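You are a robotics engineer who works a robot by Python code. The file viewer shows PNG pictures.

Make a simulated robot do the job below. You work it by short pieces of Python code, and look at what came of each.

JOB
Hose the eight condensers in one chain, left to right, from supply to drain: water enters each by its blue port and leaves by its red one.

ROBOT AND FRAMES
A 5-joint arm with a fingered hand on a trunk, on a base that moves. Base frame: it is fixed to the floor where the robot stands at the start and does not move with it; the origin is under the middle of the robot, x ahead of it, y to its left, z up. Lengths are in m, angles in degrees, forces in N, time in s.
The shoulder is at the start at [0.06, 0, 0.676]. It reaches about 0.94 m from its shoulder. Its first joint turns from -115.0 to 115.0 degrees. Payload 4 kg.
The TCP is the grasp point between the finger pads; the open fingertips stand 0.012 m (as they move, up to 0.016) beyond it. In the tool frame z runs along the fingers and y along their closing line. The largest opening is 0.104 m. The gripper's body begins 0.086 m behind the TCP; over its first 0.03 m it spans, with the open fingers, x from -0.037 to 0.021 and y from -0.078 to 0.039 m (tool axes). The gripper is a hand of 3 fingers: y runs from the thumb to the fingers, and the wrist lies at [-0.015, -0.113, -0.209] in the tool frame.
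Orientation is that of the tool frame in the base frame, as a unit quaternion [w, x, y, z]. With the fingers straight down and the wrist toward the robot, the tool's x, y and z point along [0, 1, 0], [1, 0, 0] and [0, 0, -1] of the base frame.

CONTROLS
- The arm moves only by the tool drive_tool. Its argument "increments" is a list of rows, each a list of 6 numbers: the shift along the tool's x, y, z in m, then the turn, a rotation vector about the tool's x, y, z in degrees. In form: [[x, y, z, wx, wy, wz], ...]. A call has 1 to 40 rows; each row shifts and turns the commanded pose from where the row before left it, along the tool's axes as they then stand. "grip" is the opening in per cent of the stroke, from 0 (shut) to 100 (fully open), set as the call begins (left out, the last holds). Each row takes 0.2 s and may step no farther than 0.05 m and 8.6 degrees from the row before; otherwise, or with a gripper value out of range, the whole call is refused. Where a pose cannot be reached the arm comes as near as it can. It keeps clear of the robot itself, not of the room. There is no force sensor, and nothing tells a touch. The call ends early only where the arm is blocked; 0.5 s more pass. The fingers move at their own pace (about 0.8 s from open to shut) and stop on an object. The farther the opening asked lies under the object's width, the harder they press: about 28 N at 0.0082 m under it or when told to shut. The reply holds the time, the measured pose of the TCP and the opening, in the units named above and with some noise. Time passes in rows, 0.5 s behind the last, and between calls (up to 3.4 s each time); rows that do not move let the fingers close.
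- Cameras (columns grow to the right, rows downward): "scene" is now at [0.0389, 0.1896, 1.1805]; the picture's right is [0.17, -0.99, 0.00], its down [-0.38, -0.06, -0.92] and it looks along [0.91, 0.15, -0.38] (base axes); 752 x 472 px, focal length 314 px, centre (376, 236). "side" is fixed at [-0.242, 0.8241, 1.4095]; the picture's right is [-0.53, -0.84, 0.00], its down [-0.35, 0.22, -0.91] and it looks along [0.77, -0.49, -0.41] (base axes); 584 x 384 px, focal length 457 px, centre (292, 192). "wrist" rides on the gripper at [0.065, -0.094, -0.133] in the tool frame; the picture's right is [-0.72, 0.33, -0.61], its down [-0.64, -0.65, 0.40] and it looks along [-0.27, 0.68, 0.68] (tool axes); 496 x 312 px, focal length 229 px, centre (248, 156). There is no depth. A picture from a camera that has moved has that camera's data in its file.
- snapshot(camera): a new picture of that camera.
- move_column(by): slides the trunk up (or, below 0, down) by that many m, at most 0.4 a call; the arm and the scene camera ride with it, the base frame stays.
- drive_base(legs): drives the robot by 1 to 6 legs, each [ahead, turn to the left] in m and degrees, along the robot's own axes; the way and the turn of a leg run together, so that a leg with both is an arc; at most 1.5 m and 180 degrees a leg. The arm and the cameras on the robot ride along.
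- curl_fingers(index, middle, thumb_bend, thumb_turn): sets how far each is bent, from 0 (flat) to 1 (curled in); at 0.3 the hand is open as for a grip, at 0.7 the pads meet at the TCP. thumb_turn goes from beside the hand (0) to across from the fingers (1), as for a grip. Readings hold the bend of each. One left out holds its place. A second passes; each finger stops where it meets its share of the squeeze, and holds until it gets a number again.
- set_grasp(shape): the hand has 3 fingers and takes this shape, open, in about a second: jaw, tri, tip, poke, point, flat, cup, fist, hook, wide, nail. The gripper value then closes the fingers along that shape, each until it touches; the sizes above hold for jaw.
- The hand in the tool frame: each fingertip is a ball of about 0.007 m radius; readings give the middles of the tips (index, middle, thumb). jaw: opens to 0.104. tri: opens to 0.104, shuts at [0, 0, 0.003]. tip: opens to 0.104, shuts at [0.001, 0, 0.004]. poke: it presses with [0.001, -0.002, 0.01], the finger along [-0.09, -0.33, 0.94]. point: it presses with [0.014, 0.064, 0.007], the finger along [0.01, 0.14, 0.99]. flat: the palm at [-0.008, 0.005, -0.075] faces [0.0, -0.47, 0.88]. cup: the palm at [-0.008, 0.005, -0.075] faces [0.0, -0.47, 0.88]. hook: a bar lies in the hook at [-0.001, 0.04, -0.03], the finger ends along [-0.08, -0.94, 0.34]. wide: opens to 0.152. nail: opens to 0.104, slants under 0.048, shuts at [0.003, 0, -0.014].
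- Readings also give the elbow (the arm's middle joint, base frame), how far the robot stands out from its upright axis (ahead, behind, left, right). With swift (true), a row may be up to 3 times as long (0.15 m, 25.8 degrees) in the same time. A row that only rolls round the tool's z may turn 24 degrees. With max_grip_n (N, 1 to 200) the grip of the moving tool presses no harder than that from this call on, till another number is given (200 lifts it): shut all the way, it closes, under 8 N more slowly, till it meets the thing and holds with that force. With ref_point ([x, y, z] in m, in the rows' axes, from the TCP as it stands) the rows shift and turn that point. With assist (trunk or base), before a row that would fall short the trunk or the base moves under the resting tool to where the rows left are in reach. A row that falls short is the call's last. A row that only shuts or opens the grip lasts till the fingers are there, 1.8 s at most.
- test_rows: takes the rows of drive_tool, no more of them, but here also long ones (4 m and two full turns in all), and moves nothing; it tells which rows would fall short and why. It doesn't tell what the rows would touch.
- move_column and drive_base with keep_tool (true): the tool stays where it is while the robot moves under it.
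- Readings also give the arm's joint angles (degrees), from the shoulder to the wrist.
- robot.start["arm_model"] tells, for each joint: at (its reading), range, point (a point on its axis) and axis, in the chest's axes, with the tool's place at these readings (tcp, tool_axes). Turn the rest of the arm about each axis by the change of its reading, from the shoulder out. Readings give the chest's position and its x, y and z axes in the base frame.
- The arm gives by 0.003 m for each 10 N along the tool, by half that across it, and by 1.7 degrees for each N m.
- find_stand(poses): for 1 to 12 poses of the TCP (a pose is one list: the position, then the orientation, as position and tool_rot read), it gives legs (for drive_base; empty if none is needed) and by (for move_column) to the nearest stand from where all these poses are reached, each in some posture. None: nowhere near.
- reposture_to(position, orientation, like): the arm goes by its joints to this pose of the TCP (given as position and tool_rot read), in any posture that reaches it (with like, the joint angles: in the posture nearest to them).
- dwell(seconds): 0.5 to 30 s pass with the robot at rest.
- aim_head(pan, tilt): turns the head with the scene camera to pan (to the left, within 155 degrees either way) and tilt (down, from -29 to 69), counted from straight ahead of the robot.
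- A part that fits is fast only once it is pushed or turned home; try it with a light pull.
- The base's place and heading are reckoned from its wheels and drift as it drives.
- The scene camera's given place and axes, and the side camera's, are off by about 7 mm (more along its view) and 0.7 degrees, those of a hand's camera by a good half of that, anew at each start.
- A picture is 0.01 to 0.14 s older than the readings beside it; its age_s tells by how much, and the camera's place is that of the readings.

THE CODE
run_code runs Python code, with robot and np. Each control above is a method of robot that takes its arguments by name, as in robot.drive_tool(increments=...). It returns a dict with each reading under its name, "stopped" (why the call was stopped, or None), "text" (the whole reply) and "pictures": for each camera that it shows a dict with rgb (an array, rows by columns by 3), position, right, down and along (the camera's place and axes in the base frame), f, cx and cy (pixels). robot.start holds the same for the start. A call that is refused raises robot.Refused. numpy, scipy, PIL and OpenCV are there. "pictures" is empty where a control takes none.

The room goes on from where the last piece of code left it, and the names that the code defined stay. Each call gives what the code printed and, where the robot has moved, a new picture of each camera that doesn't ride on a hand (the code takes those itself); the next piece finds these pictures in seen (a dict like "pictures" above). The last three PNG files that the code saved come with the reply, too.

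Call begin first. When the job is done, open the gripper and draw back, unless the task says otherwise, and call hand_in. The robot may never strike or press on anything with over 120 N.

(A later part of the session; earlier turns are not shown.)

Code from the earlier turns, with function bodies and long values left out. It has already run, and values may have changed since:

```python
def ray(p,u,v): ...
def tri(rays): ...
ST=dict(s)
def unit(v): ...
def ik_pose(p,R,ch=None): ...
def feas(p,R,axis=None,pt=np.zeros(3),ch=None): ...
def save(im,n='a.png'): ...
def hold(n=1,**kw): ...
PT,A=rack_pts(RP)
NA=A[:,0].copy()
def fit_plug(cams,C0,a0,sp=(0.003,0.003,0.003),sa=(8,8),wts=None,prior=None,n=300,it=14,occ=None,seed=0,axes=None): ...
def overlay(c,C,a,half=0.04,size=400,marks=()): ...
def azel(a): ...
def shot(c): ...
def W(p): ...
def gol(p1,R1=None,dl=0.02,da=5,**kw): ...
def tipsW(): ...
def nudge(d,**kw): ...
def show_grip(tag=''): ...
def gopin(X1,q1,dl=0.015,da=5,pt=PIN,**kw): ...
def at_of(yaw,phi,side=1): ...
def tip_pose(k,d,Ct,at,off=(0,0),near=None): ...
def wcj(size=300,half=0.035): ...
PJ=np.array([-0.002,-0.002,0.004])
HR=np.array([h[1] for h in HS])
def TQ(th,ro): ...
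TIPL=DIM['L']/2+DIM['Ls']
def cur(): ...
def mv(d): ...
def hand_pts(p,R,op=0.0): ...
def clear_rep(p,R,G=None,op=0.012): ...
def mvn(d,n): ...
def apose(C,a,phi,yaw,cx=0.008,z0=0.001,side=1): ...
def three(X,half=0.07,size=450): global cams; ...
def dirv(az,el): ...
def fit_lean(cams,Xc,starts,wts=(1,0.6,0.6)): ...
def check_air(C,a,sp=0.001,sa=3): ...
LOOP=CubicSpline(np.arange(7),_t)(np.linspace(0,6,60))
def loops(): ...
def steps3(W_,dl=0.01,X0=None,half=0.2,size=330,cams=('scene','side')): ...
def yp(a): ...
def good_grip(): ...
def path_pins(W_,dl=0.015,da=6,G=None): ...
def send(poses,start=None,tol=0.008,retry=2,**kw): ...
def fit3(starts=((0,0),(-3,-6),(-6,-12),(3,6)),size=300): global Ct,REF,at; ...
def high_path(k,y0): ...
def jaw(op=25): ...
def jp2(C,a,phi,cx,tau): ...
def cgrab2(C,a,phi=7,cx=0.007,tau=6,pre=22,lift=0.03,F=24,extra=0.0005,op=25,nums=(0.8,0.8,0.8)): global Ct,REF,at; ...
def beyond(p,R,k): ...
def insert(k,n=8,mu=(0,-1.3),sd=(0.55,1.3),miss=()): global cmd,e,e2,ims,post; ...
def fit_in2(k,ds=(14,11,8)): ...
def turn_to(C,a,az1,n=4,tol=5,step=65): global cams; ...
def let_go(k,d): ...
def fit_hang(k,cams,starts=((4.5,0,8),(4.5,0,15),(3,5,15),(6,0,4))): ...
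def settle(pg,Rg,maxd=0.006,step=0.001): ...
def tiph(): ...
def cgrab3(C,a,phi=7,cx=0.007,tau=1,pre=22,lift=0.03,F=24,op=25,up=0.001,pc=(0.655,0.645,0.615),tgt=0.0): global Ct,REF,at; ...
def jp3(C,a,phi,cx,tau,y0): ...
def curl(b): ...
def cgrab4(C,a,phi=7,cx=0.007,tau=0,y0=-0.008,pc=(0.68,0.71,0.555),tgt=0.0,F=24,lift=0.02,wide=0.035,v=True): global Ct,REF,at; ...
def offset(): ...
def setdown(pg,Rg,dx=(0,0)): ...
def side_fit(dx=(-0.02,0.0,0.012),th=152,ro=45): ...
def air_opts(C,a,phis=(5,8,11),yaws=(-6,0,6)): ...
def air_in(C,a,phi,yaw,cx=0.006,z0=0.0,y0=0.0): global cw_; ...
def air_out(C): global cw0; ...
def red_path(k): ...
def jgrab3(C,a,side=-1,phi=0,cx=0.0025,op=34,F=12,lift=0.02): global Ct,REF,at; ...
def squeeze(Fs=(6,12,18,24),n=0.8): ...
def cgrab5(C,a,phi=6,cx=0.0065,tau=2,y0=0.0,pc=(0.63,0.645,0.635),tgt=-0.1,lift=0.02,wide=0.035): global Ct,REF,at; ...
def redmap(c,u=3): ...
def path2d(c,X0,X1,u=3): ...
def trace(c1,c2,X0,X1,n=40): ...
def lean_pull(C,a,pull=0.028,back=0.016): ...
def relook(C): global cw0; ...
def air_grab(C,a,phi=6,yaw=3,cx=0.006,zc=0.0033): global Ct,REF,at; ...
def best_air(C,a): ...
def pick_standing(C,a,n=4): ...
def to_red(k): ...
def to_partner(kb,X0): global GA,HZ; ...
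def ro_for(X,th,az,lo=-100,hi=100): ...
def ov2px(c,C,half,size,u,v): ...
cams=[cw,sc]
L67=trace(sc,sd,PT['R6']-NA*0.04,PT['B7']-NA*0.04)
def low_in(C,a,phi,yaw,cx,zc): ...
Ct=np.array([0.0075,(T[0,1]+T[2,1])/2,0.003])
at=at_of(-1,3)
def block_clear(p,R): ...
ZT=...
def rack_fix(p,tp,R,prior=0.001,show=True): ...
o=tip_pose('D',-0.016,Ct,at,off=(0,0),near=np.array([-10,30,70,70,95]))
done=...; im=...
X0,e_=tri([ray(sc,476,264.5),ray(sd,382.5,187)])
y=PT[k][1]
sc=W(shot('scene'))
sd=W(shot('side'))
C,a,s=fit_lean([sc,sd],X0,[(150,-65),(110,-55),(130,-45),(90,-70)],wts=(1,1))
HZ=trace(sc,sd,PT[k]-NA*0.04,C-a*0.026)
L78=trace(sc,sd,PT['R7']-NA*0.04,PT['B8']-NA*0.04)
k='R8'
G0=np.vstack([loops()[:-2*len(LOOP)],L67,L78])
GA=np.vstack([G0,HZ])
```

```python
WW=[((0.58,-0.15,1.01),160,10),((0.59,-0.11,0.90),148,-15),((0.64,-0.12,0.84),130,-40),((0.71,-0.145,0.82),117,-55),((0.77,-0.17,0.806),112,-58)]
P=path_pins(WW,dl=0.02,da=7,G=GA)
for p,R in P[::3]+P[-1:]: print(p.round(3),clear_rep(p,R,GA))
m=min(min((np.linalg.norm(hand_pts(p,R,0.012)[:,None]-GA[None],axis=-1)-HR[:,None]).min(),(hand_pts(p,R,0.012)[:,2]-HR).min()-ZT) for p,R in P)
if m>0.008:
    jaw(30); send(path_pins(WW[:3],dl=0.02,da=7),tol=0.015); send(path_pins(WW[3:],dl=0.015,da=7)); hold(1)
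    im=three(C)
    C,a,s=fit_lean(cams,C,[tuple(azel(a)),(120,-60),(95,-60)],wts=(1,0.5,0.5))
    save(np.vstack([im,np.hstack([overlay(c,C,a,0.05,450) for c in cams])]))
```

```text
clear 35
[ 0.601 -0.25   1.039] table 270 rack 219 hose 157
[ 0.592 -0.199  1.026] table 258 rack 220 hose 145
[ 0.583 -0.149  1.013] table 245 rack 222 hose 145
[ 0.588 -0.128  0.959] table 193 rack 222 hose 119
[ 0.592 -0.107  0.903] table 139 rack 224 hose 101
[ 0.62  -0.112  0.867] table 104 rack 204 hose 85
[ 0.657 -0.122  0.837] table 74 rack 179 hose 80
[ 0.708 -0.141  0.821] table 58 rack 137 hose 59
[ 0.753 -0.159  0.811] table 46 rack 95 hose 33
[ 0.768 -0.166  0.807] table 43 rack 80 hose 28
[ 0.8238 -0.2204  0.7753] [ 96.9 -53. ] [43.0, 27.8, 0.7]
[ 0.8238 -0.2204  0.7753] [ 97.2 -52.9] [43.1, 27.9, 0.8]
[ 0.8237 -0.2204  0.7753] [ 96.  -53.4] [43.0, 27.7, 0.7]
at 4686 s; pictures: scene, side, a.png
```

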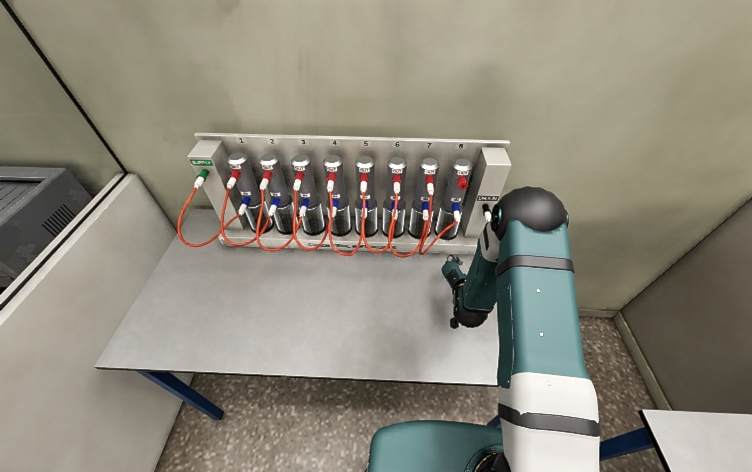

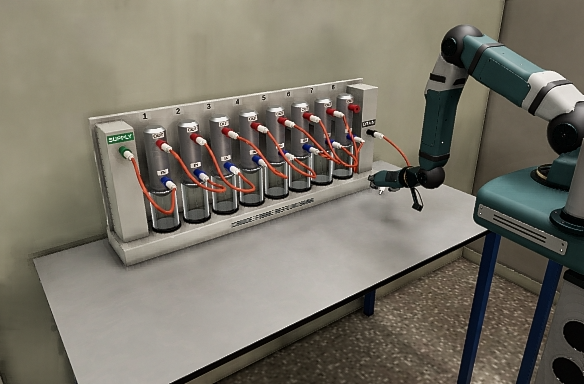

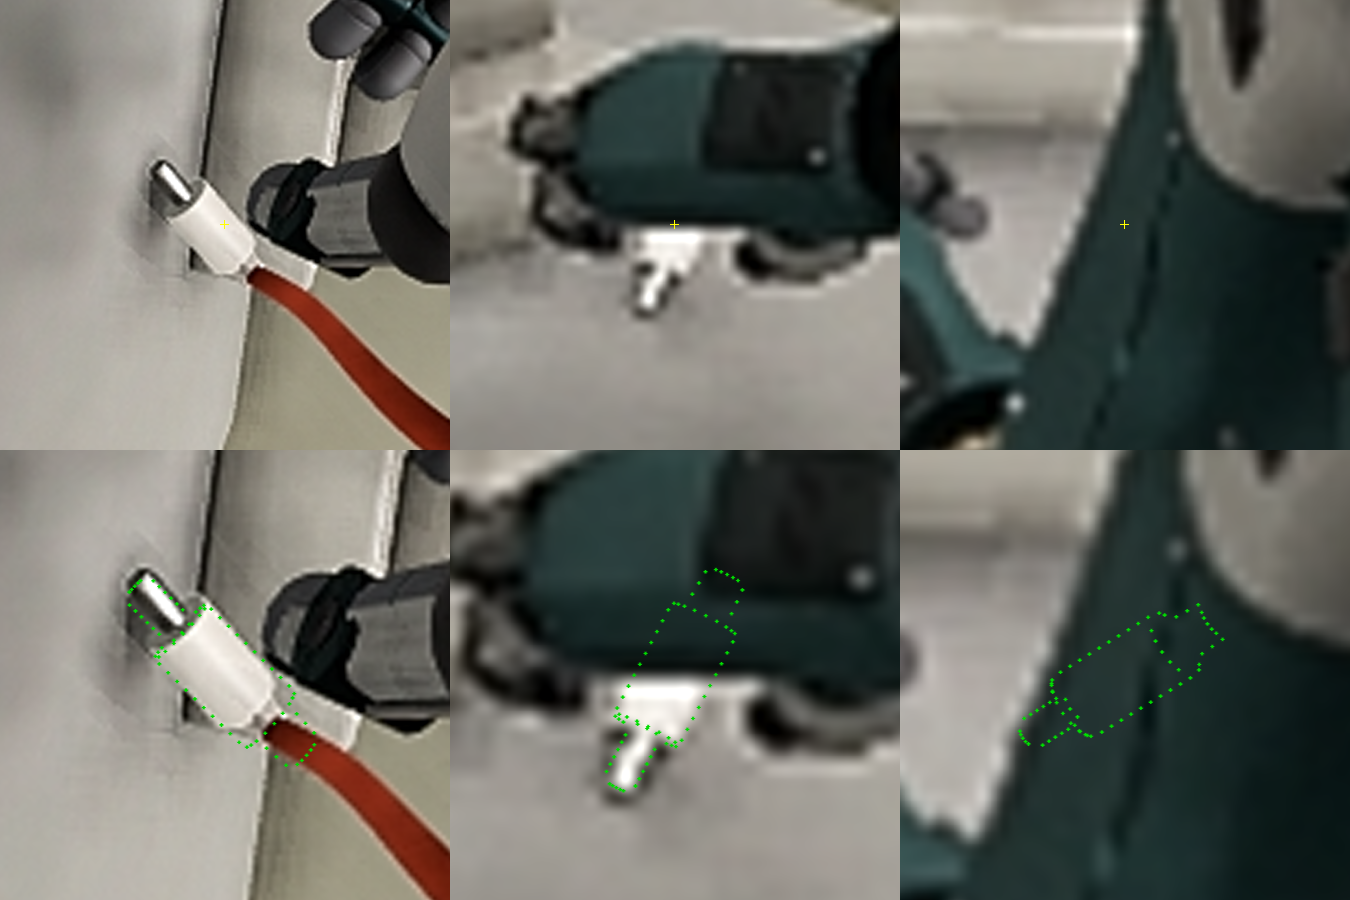

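```python
cwA=cams[0]
cs=[cwA,sc,sd]
C,a,s=fit_lean(cs,np.array([0.826,-0.218,0.775]),[(107,-58),(120,-55),(135,-55),(125,-48),(115,-50)],wts=(1,0.6,0.6))
print(C,azel(a),s)
save(np.hstack([overlay(c,C,a,0.04,450) for c in cs]))
```

```text
[ 0.8248 -0.217   0.7763] [110.6 -59.4] [32.5, 55.0, 45.7]
[ 0.8251 -0.2173  0.7762] [110.6 -59.9] [32.0, 54.6, 45.9]
[ 0.825  -0.2172  0.7761] [111.2 -58.7] [32.3, 54.5, 46.0]
[ 0.8251 -0.2171  0.776 ] [112.3 -57.8] [34.2, 54.4, 46.3]
[ 0.8249 -0.2169  0.7761] [112.7 -56.8] [35.6, 54.5, 46.3]
[ 0.8249 -0.2169  0.7761] [112.7 -56.8] [35.6, 54.5, 46.3]
at 4686 s; pictures: a.png
```

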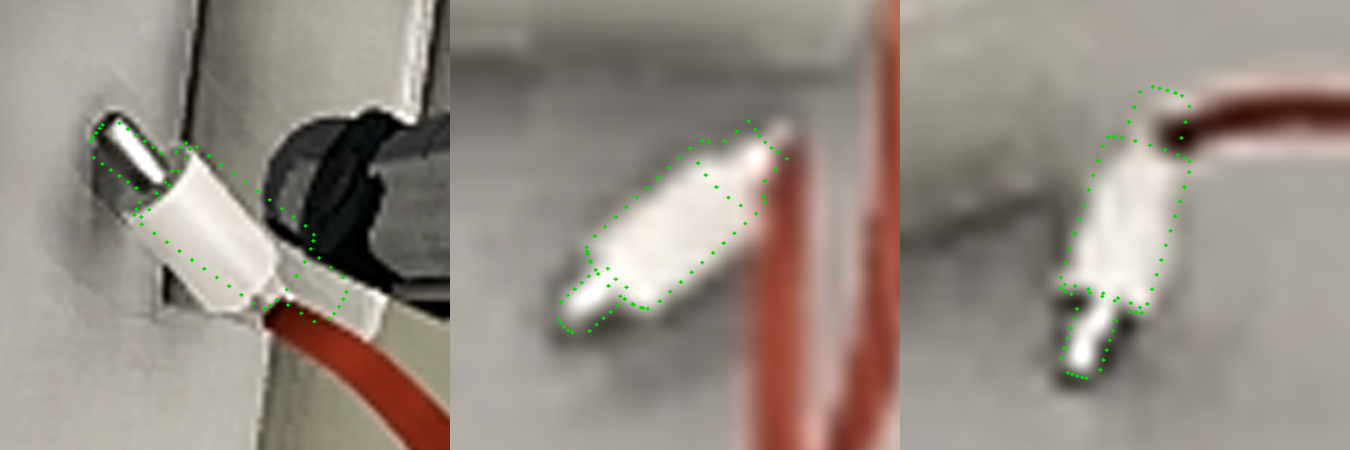

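```python
tip=C+a*TIPL; res=[]
for az_ in (105,118,130):
    for el_ in (-52,-44,-36):
        a0=dirv(az_,el_); C0=np.array([tip[0],tip[1],ZT+0.0032*np.cos(np.radians(el_))])-a0*TIPL
        r=fit_plug(cs,C0,a0,sp=(0.0015,0.002,0.002),sa=(5,5),wts=[1,0.5,0.5],it=12,n=200); res.append((np.dot(r[2],[1,.5,.5]),r)); print(az_,el_,r[0].round(4),azel(r[1]),r[2],'tip z %.1f'%(((r[0]+r[1]*TIPL)[2]-ZT)*1000))
C,a,s=max(res,key=lambda r:r[0])[1]
save(np.hstack([overlay(c,C,a,0.04,450) for c in cs]))
```

```text
105 -52 [ 0.826  -0.2203  0.7745] [107. -51.] [42.2, 47.2, 41.0] tip z 2.2
105 -44 [ 0.8295 -0.2204  0.7707] [121.4 -38.2] [49.8, 48.4, 38.5] tip z 2.8
105 -36 [ 0.8283 -0.2195  0.7707] [120.2 -35.4] [55.8, 49.5, 37.0] tip z 4.0
118 -52 [ 0.825  -0.2169  0.776 ] [115.1 -55.7] [35.9, 53.0, 46.6] tip z 2.4
118 -44 [ 0.8297 -0.2204  0.7706] [120.9 -38.4] [49.8, 48.6, 38.3] tip z 2.7
118 -36 [ 0.8288 -0.2197  0.7706] [120.5 -35.2] [55.3, 49.2, 37.7] tip z 4.0
130 -52 [ 0.8278 -0.219   0.7746] [119.  -58.2] [35.1, 45.9, 45.3] tip z 0.3
130 -44 [ 0.8302 -0.2206  0.7702] [121.4 -37.4] [49.8, 48.0, 38.7] tip z 2.7
130 -36 [ 0.8296 -0.2203  0.7706] [127.9 -27.9] [50.7, 49.6, 45.0] tip z 7.0
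at 4686 s; pictures: a.png
```

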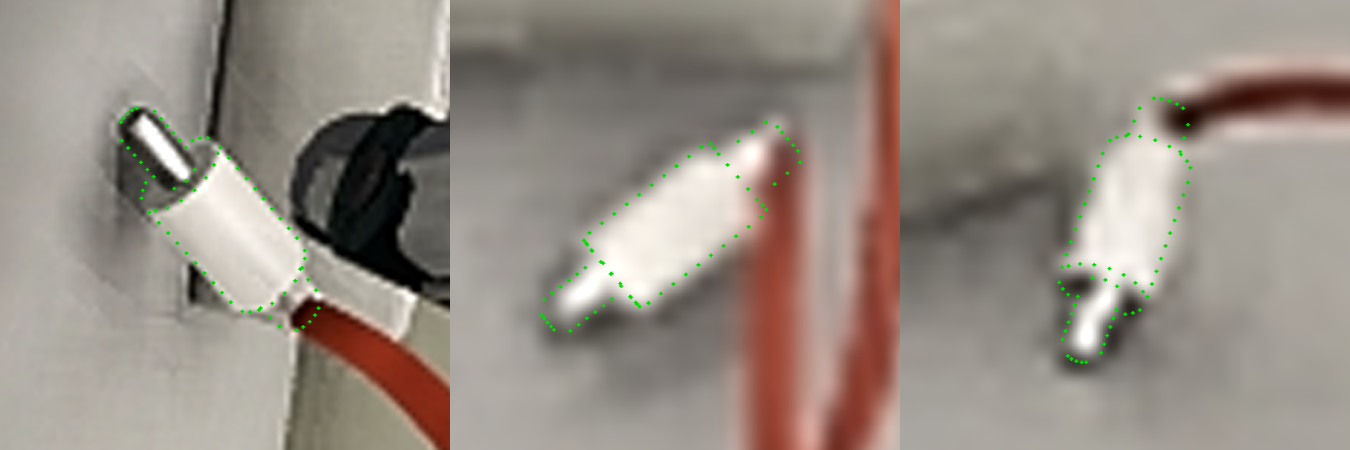

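```python
HZ=trace(sc,sd,PT['D']-NA*0.04,C-a*0.025,48); print(HZ[24::3].round(3)); GA=np.vstack([G0,HZ])
save(np.hstack([overlay(c,np.array([0.77,-0.21,0.86]),None,0.12,500,marks=list(HZ)+[C]) for c in (sc,sd,cwA)]))
for phi in (-3,2,7):
    for yaw in (-16,-10,-4,2):
        try:
            pg,Rg,qg,m=apose(C,a,phi,yaw,0.0065,0.002); hp=hand_pts(pg,Rg,0.007); D_=np.linalg.norm(hp[:,None]-HZ[None],axis=-1)-HR[:,None]; i,j=np.unravel_index(D_.argmin(),D_.shape)
            need=0
            while (np.linalg.norm(hp[:,None]-(HZ[15:42]-[0,need,0])[None],axis=-1)-HR[:,None]).min()<0.004: need+=0.005
            print(phi,yaw,qg.round(0),round(qg[1:4].sum()),clear_rep(pg,Rg,G0,0.007),'own',round(D_.min()*1000),'thumb',round(D_[36:48].min()*1000),hp[i].round(3),HZ[j].round(3),'need',round(need,3))
        except Exception as ex: print(phi,yaw,'-')
```

```text
[[ 0.729 -0.206  0.914]
 [ 0.717 -0.205  0.906]
 [ 0.709 -0.205  0.896]
 [ 0.706 -0.206  0.878]
 [ 0.736 -0.213  0.831]
 [ 0.76  -0.216  0.82 ]
 [ 0.786 -0.222  0.81 ]
 [ 0.817 -0.231  0.796]]
-3 -16 [  6.  66. 103. -54. -37.] 115 table 9 rack 19 hose 83 own -29 thumb 2 [ 0.707 -0.199  0.875] [ 0.706 -0.206  0.878] need 0.035
-3 -10 [  6.  64. 102. -47. -42.] 119 table 11 rack 16 hose 78 own -29 thumb -2 [ 0.701 -0.195  0.891] [ 0.704 -0.204  0.887] need 0.035
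-3 -4 [  5.  63. 101. -40. -48.] 124 table 13 rack 14 hose 75 own -28 thumb -5 [ 0.71  -0.193  0.9  ] [ 0.711 -0.205  0.9  ] need 0.035
-3 2 [  5.  62.  99. -33. -52.] 128 table 11 rack 12 hose 72 own -26 thumb -7 [ 0.72  -0.192  0.908] [ 0.717 -0.205  0.906] need 0.035
2 -16 [  6.  64. 102. -45. -35.] 120 table 10 rack 15 hose 81 own -33 thumb -3 [ 0.703 -0.199  0.894] [ 0.706 -0.205  0.892] need 0.04
2 -10 [  6.  62. 101. -38. -40.] 124 table 12 rack 12 hose 76 own -32 thumb -5 [ 0.713 -0.198  0.903] [ 0.714 -0.205  0.903] need 0.04
2 -4 [  6.  61.  99. -31. -45.] 129 table 13 rack 9 hose 73 own -29 thumb -7 [ 0.723 -0.196  0.911] [ 0.725 -0.206  0.911] need 0.035
2 2 [  5.  61.  97. -24. -49.] 134 table 11 rack 8 hose 70 own -28 thumb -7 [ 0.733 -0.195  0.919] [ 0.736 -0.206  0.918] need 0.035
7 -16 [  6.  62. 100. -37. -33.] 125 table 11 rack 11 hose 80 own -36 thumb -5 [ 0.715 -0.202  0.906] [ 0.714 -0.205  0.903] need 0.045
7 -10 [  6.  61.  98. -30. -37.] 130 table 13 rack 8 hose 76 own -33 thumb -6 [ 0.725 -0.201  0.914] [ 0.725 -0.206  0.911] need 0.04
7 -4 [  6.  60.  96. -22. -42.] 134 table 12 rack 5 hose 73 own -32 thumb -7 [ 0.736 -0.199  0.922] [ 0.736 -0.206  0.918] need 0.04
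7 2 [  6.  60.  93. -15. -46.] 139 table 10 rack 4 hose 69 own -28 thumb -7 [ 0.748 -0.198  0.928] [ 0.745 -0.208  0.922] need 0.035
at 4686 s; pictures: a.png
```

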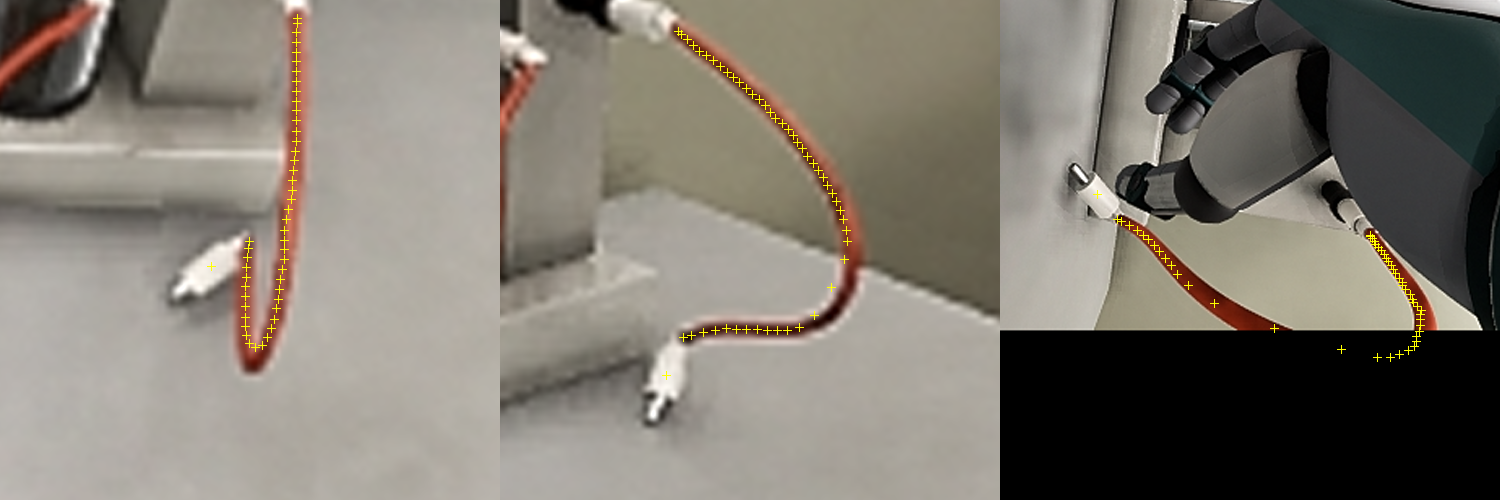

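```python
send(path_pins([((0.72,-0.14,0.83),120,-40),((0.715,-0.15,0.86),135,0)],dl=0.015,da=7,G=GA)); hold(2,grip=4,max_grip_n=5)
ims=[]
for X in [(0.72,-0.225,0.862),(0.735,-0.275,0.862),(0.76,-0.315,0.862)]:
    send(path_pins([(X,135,0)],dl=0.008,da=5)); ims.append(overlay(W(shot('side')),np.array([0.78,-0.23,0.86]),None,0.15,330))
send(path_pins([((0.735,-0.27,0.862),135,0),((0.69,-0.17,0.865),135,0),((0.64,-0.06,0.87),138,0)],dl=0.012,da=5)); hold(1)
sc=W(shot('scene')); sd=W(shot('side')); cw=W(shot('wrist'))
ims.append(overlay(sd,np.array([0.78,-0.23,0.86]),None,0.15,330))
save(np.vstack([np.hstack(ims),np.hstack([overlay(c,np.array([0.80,-0.23,0.84]),None,0.13,440) for c in (sc,sd,cw)])]))
```

```text
clear 35
at 4703 s; pictures: scene, side, a.png
```

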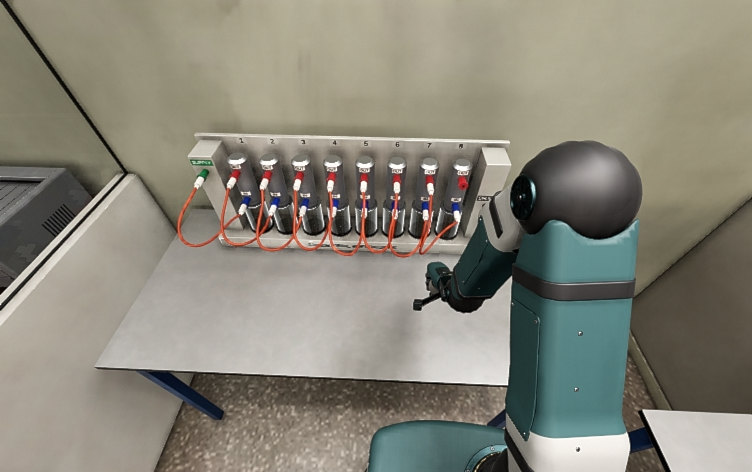

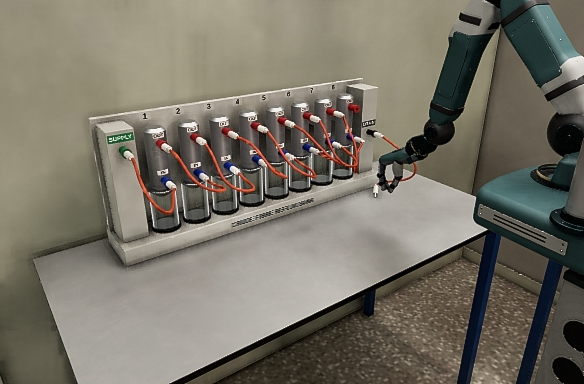

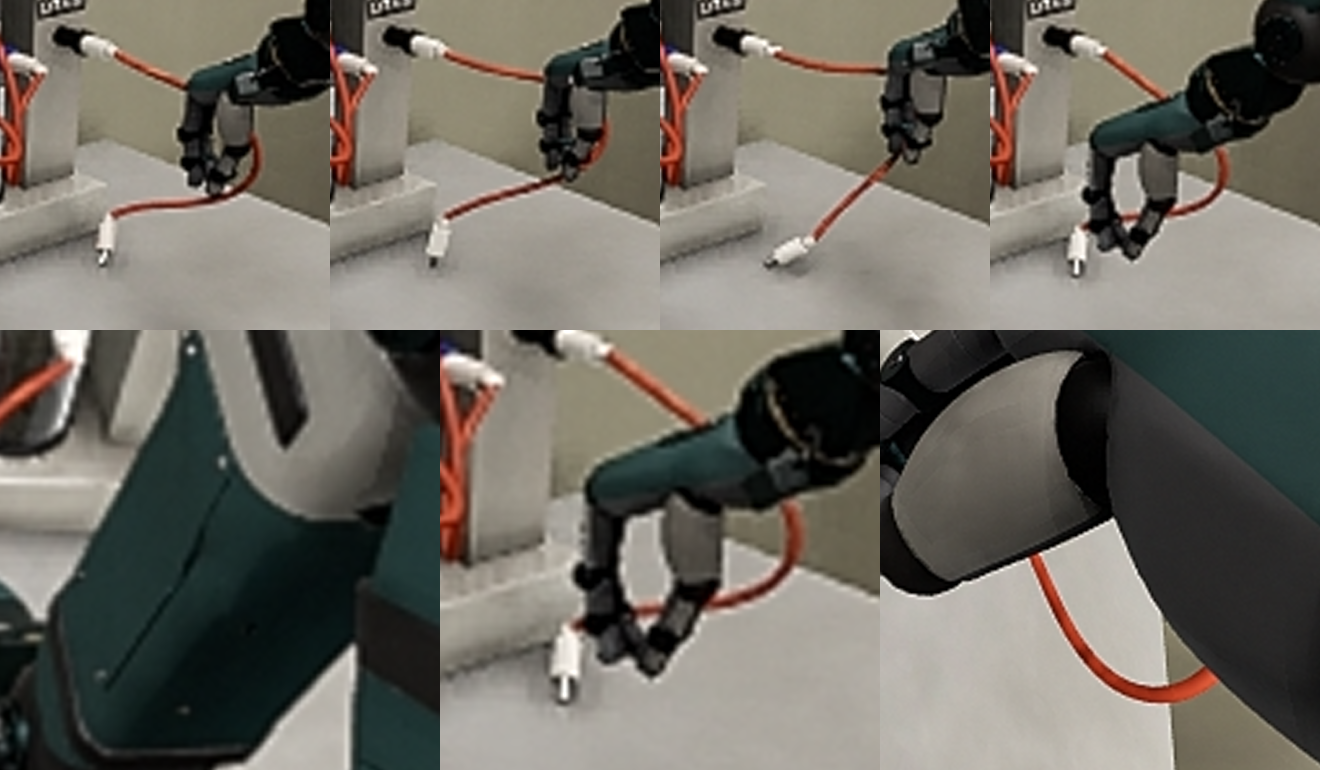

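```python
send(path_pins([((0.59,-0.08,0.95),150,5),((0.58,-0.16,1.05),160,12),((0.60,-0.28,1.06),160,15)],dl=0.025,da=7),tol=0.015); jaw(30)
sc=W(shot('scene')); sd=W(shot('side'))
save(np.hstack([overlay(c,np.array([0.80,-0.22,0.85]),None,0.14,600) for c in (sc,sd)]))
```

```text
at 4710 s; pictures: scene, side, a.png
```

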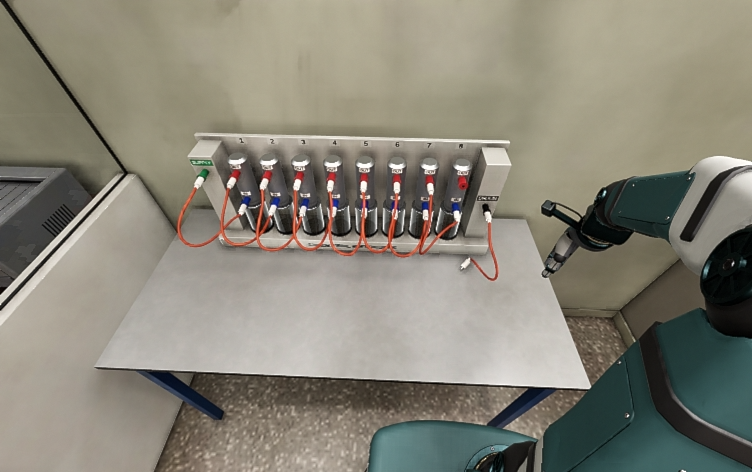

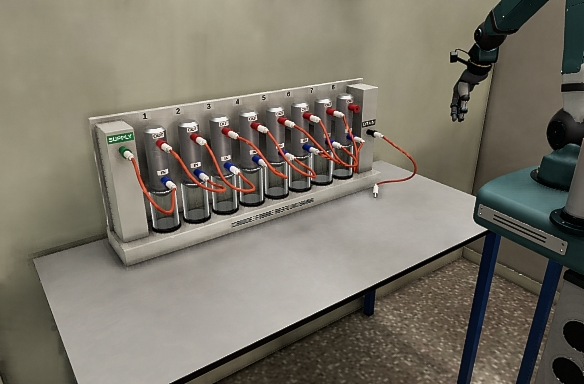

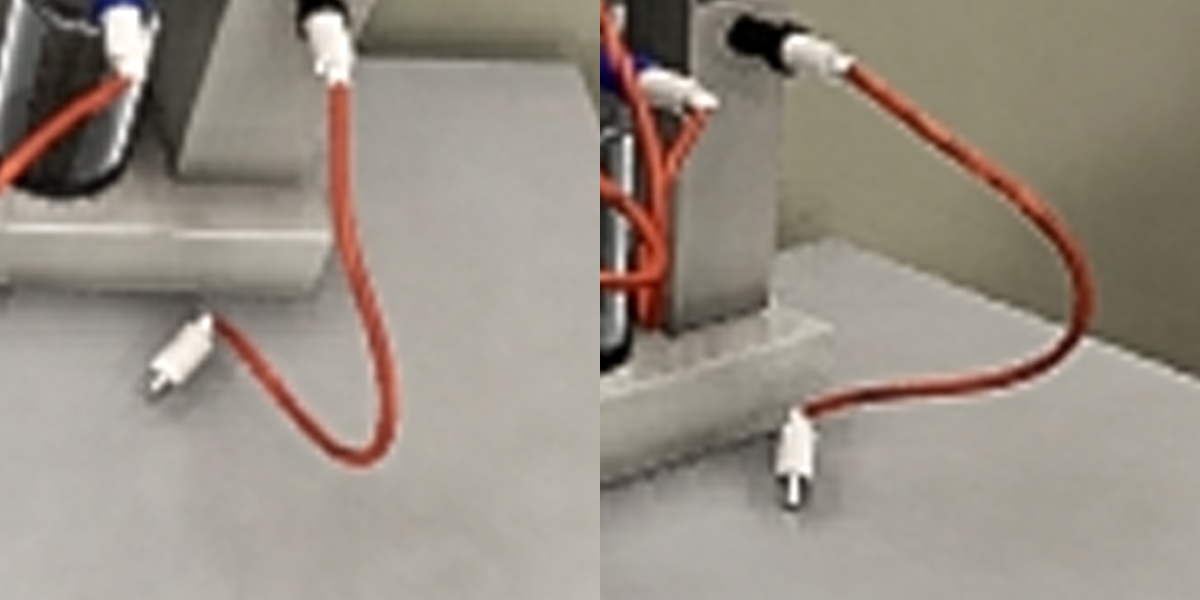

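```python
V=[0.80,-0.22,0.85]
Xt,e1=tri([ray(sc,*ov2px(sc,V,0.14,600,155,393)),ray(sd,*ov2px(sd,V,0.14,600,793-600,505))]); Xn,e2_=tri([ray(sc,*ov2px(sc,V,0.14,600,207,318)),ray(sd,*ov2px(sd,V,0.14,600,799-600,412))])
print(Xt,e1,Xn,e2_,np.linalg.norm(Xt-Xn),azel(unit(Xt-Xn)))
a0=unit(Xt-Xn); C,a,s=fit_lean([sc,sd],Xt-a0*TIPL,[tuple(azel(a0)),(145,-35),(145,-45)],wts=(1,1))
HZ=trace(sc,sd,PT['D']-NA*0.04,C-a*0.025,48); print(HZ[20::3].round(3)); GA=np.vstack([G0,HZ])
save(np.hstack([overlay(c,np.array([0.77,-0.21,0.86]),None,0.14,500,marks=list(HZ)+[C]) for c in (sc,sd)]+[np.vstack([overlay(c,C,a,0.04,250) for c in (sc,sd)])]))
def opts(C,a,phis=(-3,2,7),yaws=(-16,-10,-4,2)):
  for phi in phis:
    for yaw in yaws:
        try:
            pg,Rg,qg,m=apose(C,a,phi,yaw,0.0065,0.002); hp=hand_pts(pg,Rg,0.007); D_=np.linalg.norm(hp[:,None]-HZ[None],axis=-1)-HR[:,None]; i,j=np.unravel_index(D_.argmin(),D_.shape)
            print(phi,yaw,qg.round(0),round(qg[1:4].sum()),clear_rep(pg,Rg,G0,0.007),'own',round(D_.min()*1000),'thumb',round(D_[36:48].min()*1000),hp[i].round(3),HZ[j].round(3))
        except Exception as ex: print(phi,yaw,'-')
opts(C,a)
```

```text
[ 0.8129 -0.1748  0.7508] [0.0005, 0.0005] [ 0.8357 -0.1953  0.786 ] [0.0007, 0.0007] 0.046707685687805894 [138.  -48.9]
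[ 0.8248 -0.1853  0.7702] [138.7 -33.2] [55.0, 55.2]
[ 0.825  -0.1854  0.77  ] [139.  -32.2] [55.1, 55.5]
[ 0.825  -0.1854  0.77  ] [139.  -32.5] [55.0, 55.3]
[[ 0.738 -0.224  0.918]
 [ 0.726 -0.228  0.909]
 [ 0.716 -0.232  0.9  ]
 [ 0.708 -0.235  0.886]
 [ 0.706 -0.234  0.865]
 [ 0.725 -0.23   0.838]
 [ 0.75  -0.222  0.824]
 [ 0.777 -0.214  0.813]
 [ 0.806 -0.206  0.801]
 [ 0.835 -0.201  0.786]]
-3 -16 [  2.  61. 101. -35. -47.] 127 table 11 rack 12 hose 52 own 9 thumb 9 [ 0.801 -0.193  0.788] [ 0.806 -0.206  0.801]
-3 -10 [  2.  61.  99. -28. -52.] 131 table 10 rack 11 hose 50 own 6 thumb 6 [ 0.802 -0.194  0.79 ] [ 0.806 -0.206  0.801]
-3 -4 [  2.  60.  97. -22. -57.] 136 table 8 rack 11 hose 47 own 4 thumb 4 [ 0.804 -0.195  0.793] [ 0.806 -0.206  0.801]
-3 2 [  2.  60.  95. -15. -62.] 140 table 7 rack 11 hose 45 own 2 thumb 2 [ 0.808 -0.197  0.791] [ 0.816 -0.204  0.796]
2 -16 [  2.  60.  99. -27. -45.] 132 table 11 rack 8 hose 50 own 7 thumb 7 [ 0.798 -0.191  0.795] [ 0.806 -0.206  0.801]
2 -10 [  2.  60.  96. -20. -49.] 136 table 9 rack 8 hose 46 own 5 thumb 5 [ 0.803 -0.194  0.792] [ 0.806 -0.206  0.801]
2 -4 [  2.  60.  94. -14. -54.] 140 table 8 rack 7 hose 43 own 3 thumb 3 [ 0.807 -0.196  0.791] [ 0.816 -0.204  0.796]
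2 2 [  2.  60.  91.  -7. -59.] 144 table 7 rack 8 hose 40 own 1 thumb 1 [ 0.809 -0.197  0.793] [ 0.816 -0.204  0.796]
7 -16 [  3.  60.  96. -19. -42.] 137 table 10 rack 5 hose 47 own 6 thumb 6 [ 0.803 -0.193  0.792] [ 0.806 -0.206  0.801]
7 -10 [  2.  60.  93. -12. -47.] 141 table 9 rack 4 hose 43 own 4 thumb 4 [ 0.805 -0.194  0.794] [ 0.806 -0.206  0.801]
7 -4 [  2.  60.  90.  -6. -51.] 145 table 8 rack 4 hose 39 own 2 thumb 2 [ 0.808 -0.196  0.792] [ 0.816 -0.204  0.796]
7 2 [  2.  61.  87.   1. -56.] 149 table 7 rack 4 hose 35 own 0 thumb 0 [ 0.81  -0.196  0.794] [ 0.816 -0.204  0.796]
at 4710 s; pictures: a.png
```

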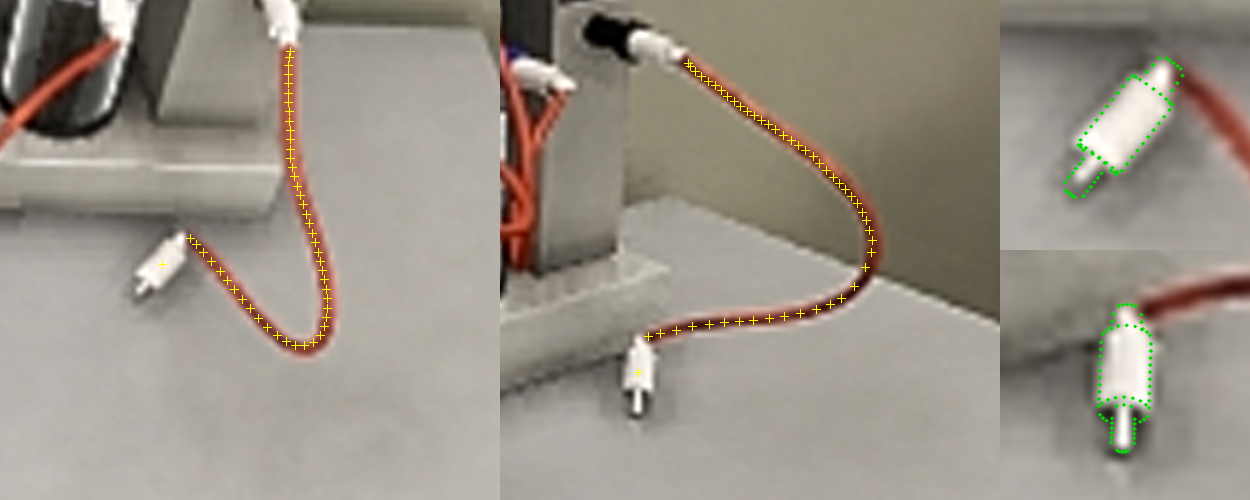

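```python
o,d=ray(sc,465,253.5); print('base front',(o+d*(ZT-o[2])/d[2]).round(3))
pg,Rg,qg,m=apose(C,a,2,-8,0.0065,0.002); print(Rg.round(2),pg.round(3))
for off in ([-0.02,0.018,0.018],[-0.01,0.009,0.009],[-0.005,0.005,0.005],-Rg[:,2]*0.03,-Rg[:,2]*0.012):
    print(np.round(off,3),clear_rep(*feas(pg+off,Rg),HZ,0.007))
WW=[((0.58,-0.15,1.03),160,10),((0.59,-0.11,0.91),148,-15),((0.66,-0.115,0.85),135,-40),((0.74,-0.13,0.825),128,-50),((0.785,-0.152,0.802),128,-52)]
P=path_pins(WW,dl=0.02,da=7,G=GA)
send(path_pins(WW[:3],dl=0.02,da=7),tol=0.015); send(path_pins(WW[3:],dl=0.015,da=7)); hold(1); print(clear_rep(*cur(),GA))
cwA=W(shot('wrist')); cs=[cwA,sc,sd]
C,a,s=fit_lean(cs,C,[tuple(azel(a)),(135,-40),(143,-28)],wts=(1,0.5,0.5))
save(np.hstack([overlay(c,C,a,0.04,450) for c in cs]))
```

```text
base front [ 0.885 -0.192  0.75 ]
[[-0.54  0.81  0.23]
 [ 0.66  0.58 -0.48]
 [-0.52 -0.1  -0.85]] [ 0.829 -0.188  0.775]
[-0.02   0.018  0.018] table 27 rack 27 hose 18
[-0.01   0.009  0.009] table 18 rack 17 hose 11
[-0.005  0.005  0.005] table 14 rack 12 hose 8
[-0.007  0.014  0.025] table 34 rack 14 hose 11
[-0.003  0.006  0.01 ] table 19 rack 10 hose 5
clear 32
table 39 rack 54 hose 30
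[ 0.8263 -0.1866  0.7681] [138.3 -27.2] [32.4, 51.8, 55.6]
[ 0.8263 -0.1867  0.7681] [138.1 -27.4] [32.4, 51.8, 55.7]
[ 0.8262 -0.1865  0.7681] [138.5 -27. ] [32.4, 52.4, 55.4]
at 4716 s; pictures: scene, side, a.png
```

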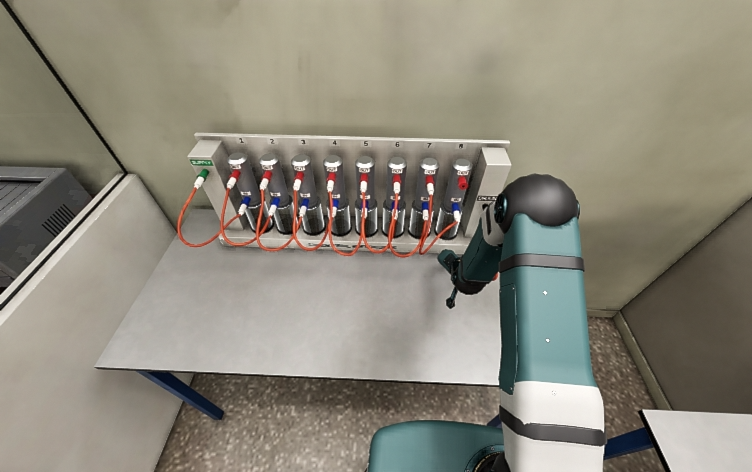

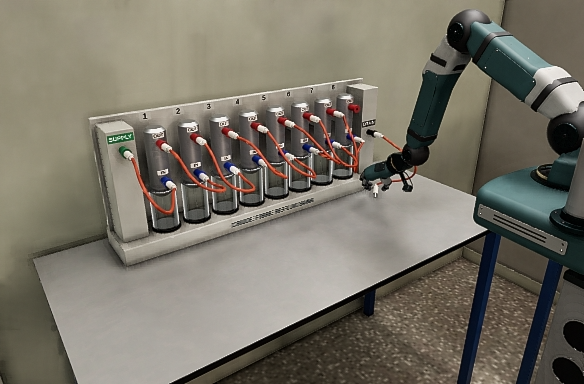

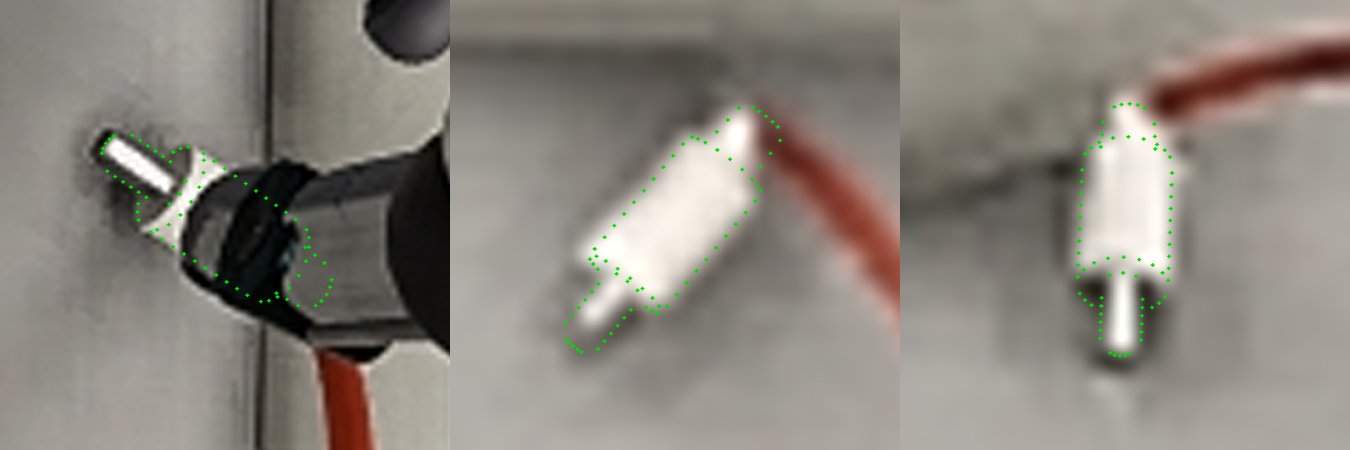

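```python
C=np.array([0.8257,-0.186,0.769]); a=dirv(138.5,-30)
pg,Rg,qg,m=apose(C,a,2,-10,0.0065,0.002); print(qg.round(0),qg[1:4].sum())
pp,Rp=feas(pg+[-0.017,0.013,0.018],Rg); gopin(pp+Rp@PJ,ik_pose(pp,Rp)[0],pt=PJ,dl=0.008,da=5); hold(1); cwB=W(shot('wrist'))
pp,Rp=feas(pg+[-0.008,0.006,0.009],Rg); gol(pp,Rp,dl=0.006); hold(1); cwC=W(shot('wrist'))
cs=[cwC,cwB,sc,sd]
C,a,s=fit_lean(cs,C,[tuple(azel(a)),(135,-36),(143,-25)],wts=(1,1,0.5,0.5))
save(np.hstack([overlay(c,C,a,0.04,380) for c in cs]))
```

```text
[  2.  60.  95. -17. -48.] 138.4026458901751
[ 0.8266 -0.1861  0.7696] [138.1 -34.6] [41.3, 44.3, 52.8, 51.7]
[ 0.8268 -0.1862  0.7691] [138.2 -33.2] [43.6, 41.9, 53.2, 51.0]
[ 0.8267 -0.1861  0.7692] [138.2 -33.6] [43.0, 42.3, 53.2, 51.5]
at 4720 s; pictures: scene, side, a.png
```

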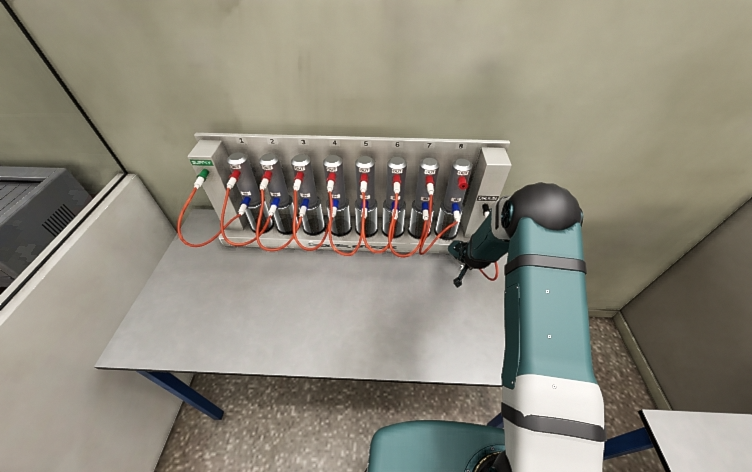

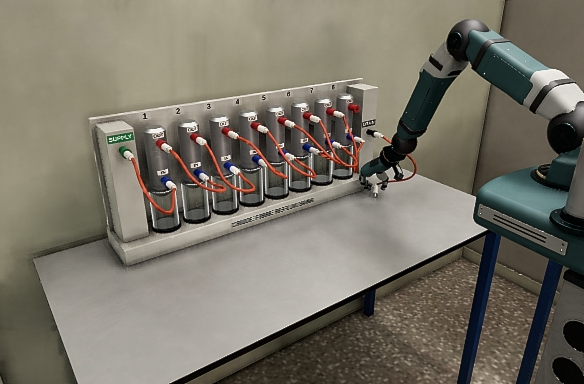

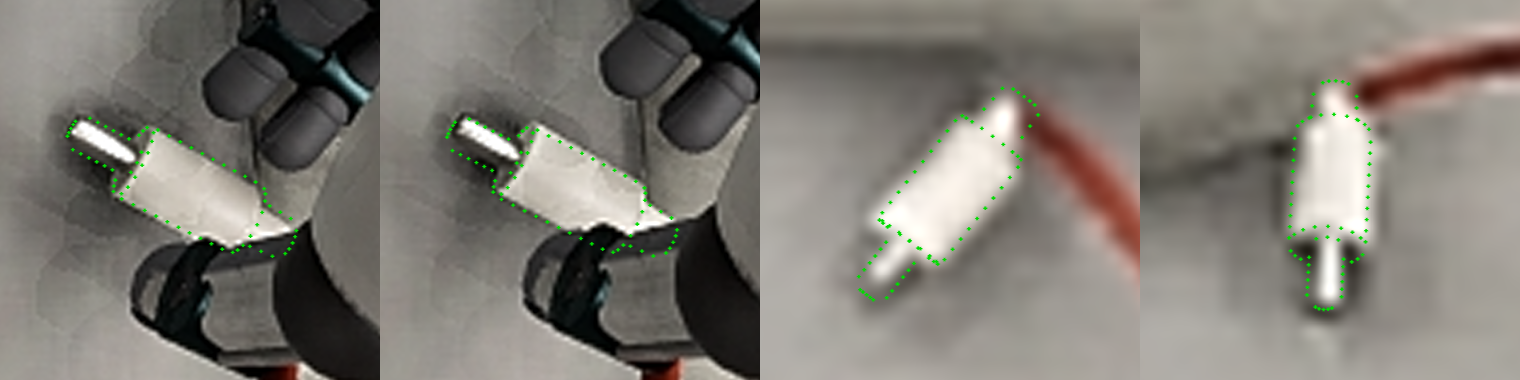

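```python
phi,yaw,cx,zc=3,-8,0.0066,0.0021
pg,Rg,qg,m=apose(C,a,phi,yaw,cx,zc-cx*np.sin(np.radians(phi))); print(qg.round(0),qg[1:4].sum(),clear_rep(pg,Rg,GA,op=0.007))
hold(1,grip=26,max_grip_n=6)
gol(*feas(pg+[-0.003,0.003,0.004],Rg),dl=0.005); gol(pg,Rg,dl=0.005); hold(1); C_,a_,im=check_air(C,a)
p,R=cur(); Cc=R.T@(C_-p); ac=R.T@a_; print('in tool',(Cc*1000).round(1),np.round(yp(ac),1),'prior',(R.T@(C-p)*1000).round(1),((tipsW()[:,2]-ZT)*1000).round(1)); save(im)
```

```text
[  2.  60.  97. -21. -51.] 135.6002179200861 table 9 rack 7 hose 4
check d [ 0.5 -1.4 -0.1] [132.1 -38.6] score 27 -> 41 of 51
in tool [ 6.4 -3.2  4.1] [-2.6  6.1] prior [ 7.6 -2.7  3.3] [17.4 26.7 24.6]
at 4723 s; pictures: scene, side, a.png
```

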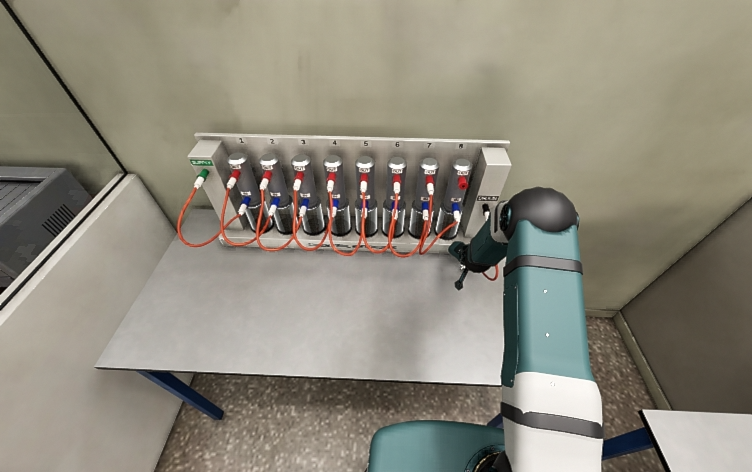

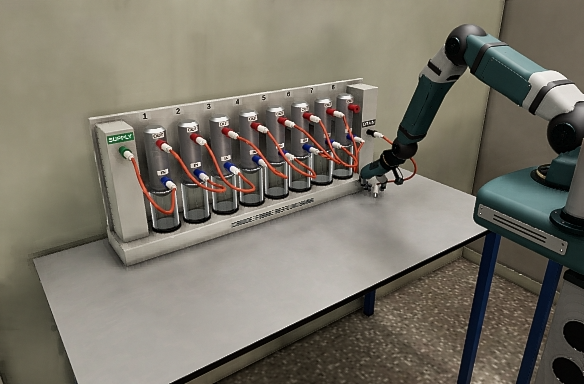

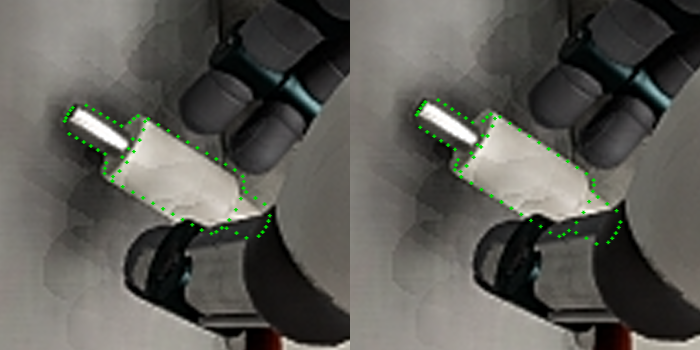

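```python
p,R=cur(); nudge(R@np.array([0.0003,-0.0015,0.0014])); hold(1); C_,a_,im=check_air(C,a); p,R=cur(); print((R.T@(C_-p)*1000).round(1),(R.T@(C-p)*1000).round(1))
curl((0.625,0.637,0.625)); show_grip('near'); curl((0.645,0.66,0.645)); show_grip('touch'); ims=[wcj()]
squeeze((6,12),n=0.78)
T=np.array(ST['fingertips']); Ct=np.array([0.0075,(T[0,1]+T[2,1])/2,0.003]); at=at_of(-1,3); REF=None
if ST['finger_gap']>0.005: ims.append(fit3(starts=((0,0),(-4,-6),(3,3),(4,-5)))); print('offset %.1f'%offset())
else: ims.append(wcj())
save(np.hstack(ims))
```

```text
check d [ 0.  -1.6  0.5] [132.5 -39. ] score 27 -> 43 of 50
[ 5.2 -2.   1.6] [ 6.5 -1.   1.2]
near gap 0.022 [[5.4, 16.7, 4.0], [-11.1, 15.6, 3.8], [0.3, -19.5, 2.7]] [0.62, 0.63, 0.62, 1.0]
touch gap 0.0168 [[6.5, 15.5, 4.4], [-11.6, 13.5, 4.4], [1.5, -15.8, 3.0]] [0.64, 0.65, 0.64, 1.0]
F12 gap 0.0113 [[7.3, 11.3, 2.6], [-11.0, 10.1, 3.1], [1.1, -14.1, 2.6]] [0.67, 0.69, 0.65, 1.0]
in hand [ 6.3 -0.8  3.4] yaw -1.7 phi 4.1 beta 2.3 [50.5, 13.8, 50.0] gap 0.0113 [73, 71, 73, 73]
offset 0.7
at 4728 s; pictures: scene, side, a.png
```

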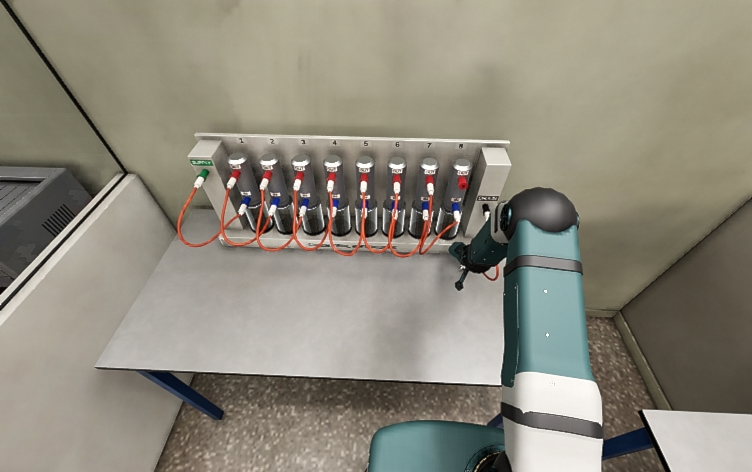

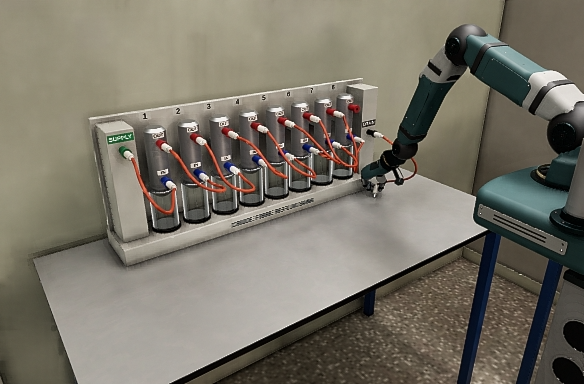

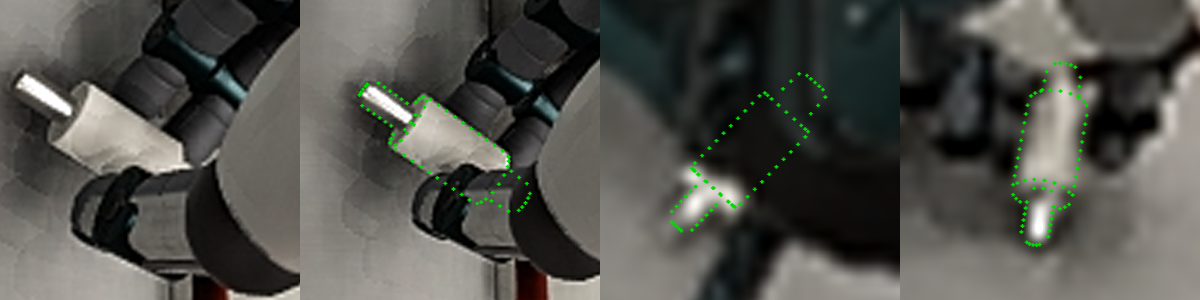

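```python
squeeze((18,24),n=0.78); assert ST['finger_gap']>0.007
X=cur()[0]; gol(X+[-0.008,0.006,0.012],dl=0.006)
W_=[((0.79,-0.155,0.797),132,-46),((0.735,-0.135,0.815),130,-36),((0.675,-0.16,0.85),142,5)]
path_pins(W_,dl=0.012,da=5,G=G0)
im=steps3(W_,dl=0.01,X0=(0.75,-0.2,0.87),half=0.17,size=400,cams=('side',)); show_grip('out'); save(im)
```

```text
F24 gap 0.0097 [[8.0, 8.1, 2.2], [-8.4, 6.2, 1.4], [2.8, -16.4, 4.1]] [0.7, 0.71, 0.69, 1.0]
clear 31
out gap 0.0098 [[8.0, 8.1, 2.2], [-8.3, 6.7, 0.3], [2.2, -15.5, 4.4]] [0.7, 0.71, 0.69, 1.0]
at 4737 s; pictures: scene, side, a.png
```

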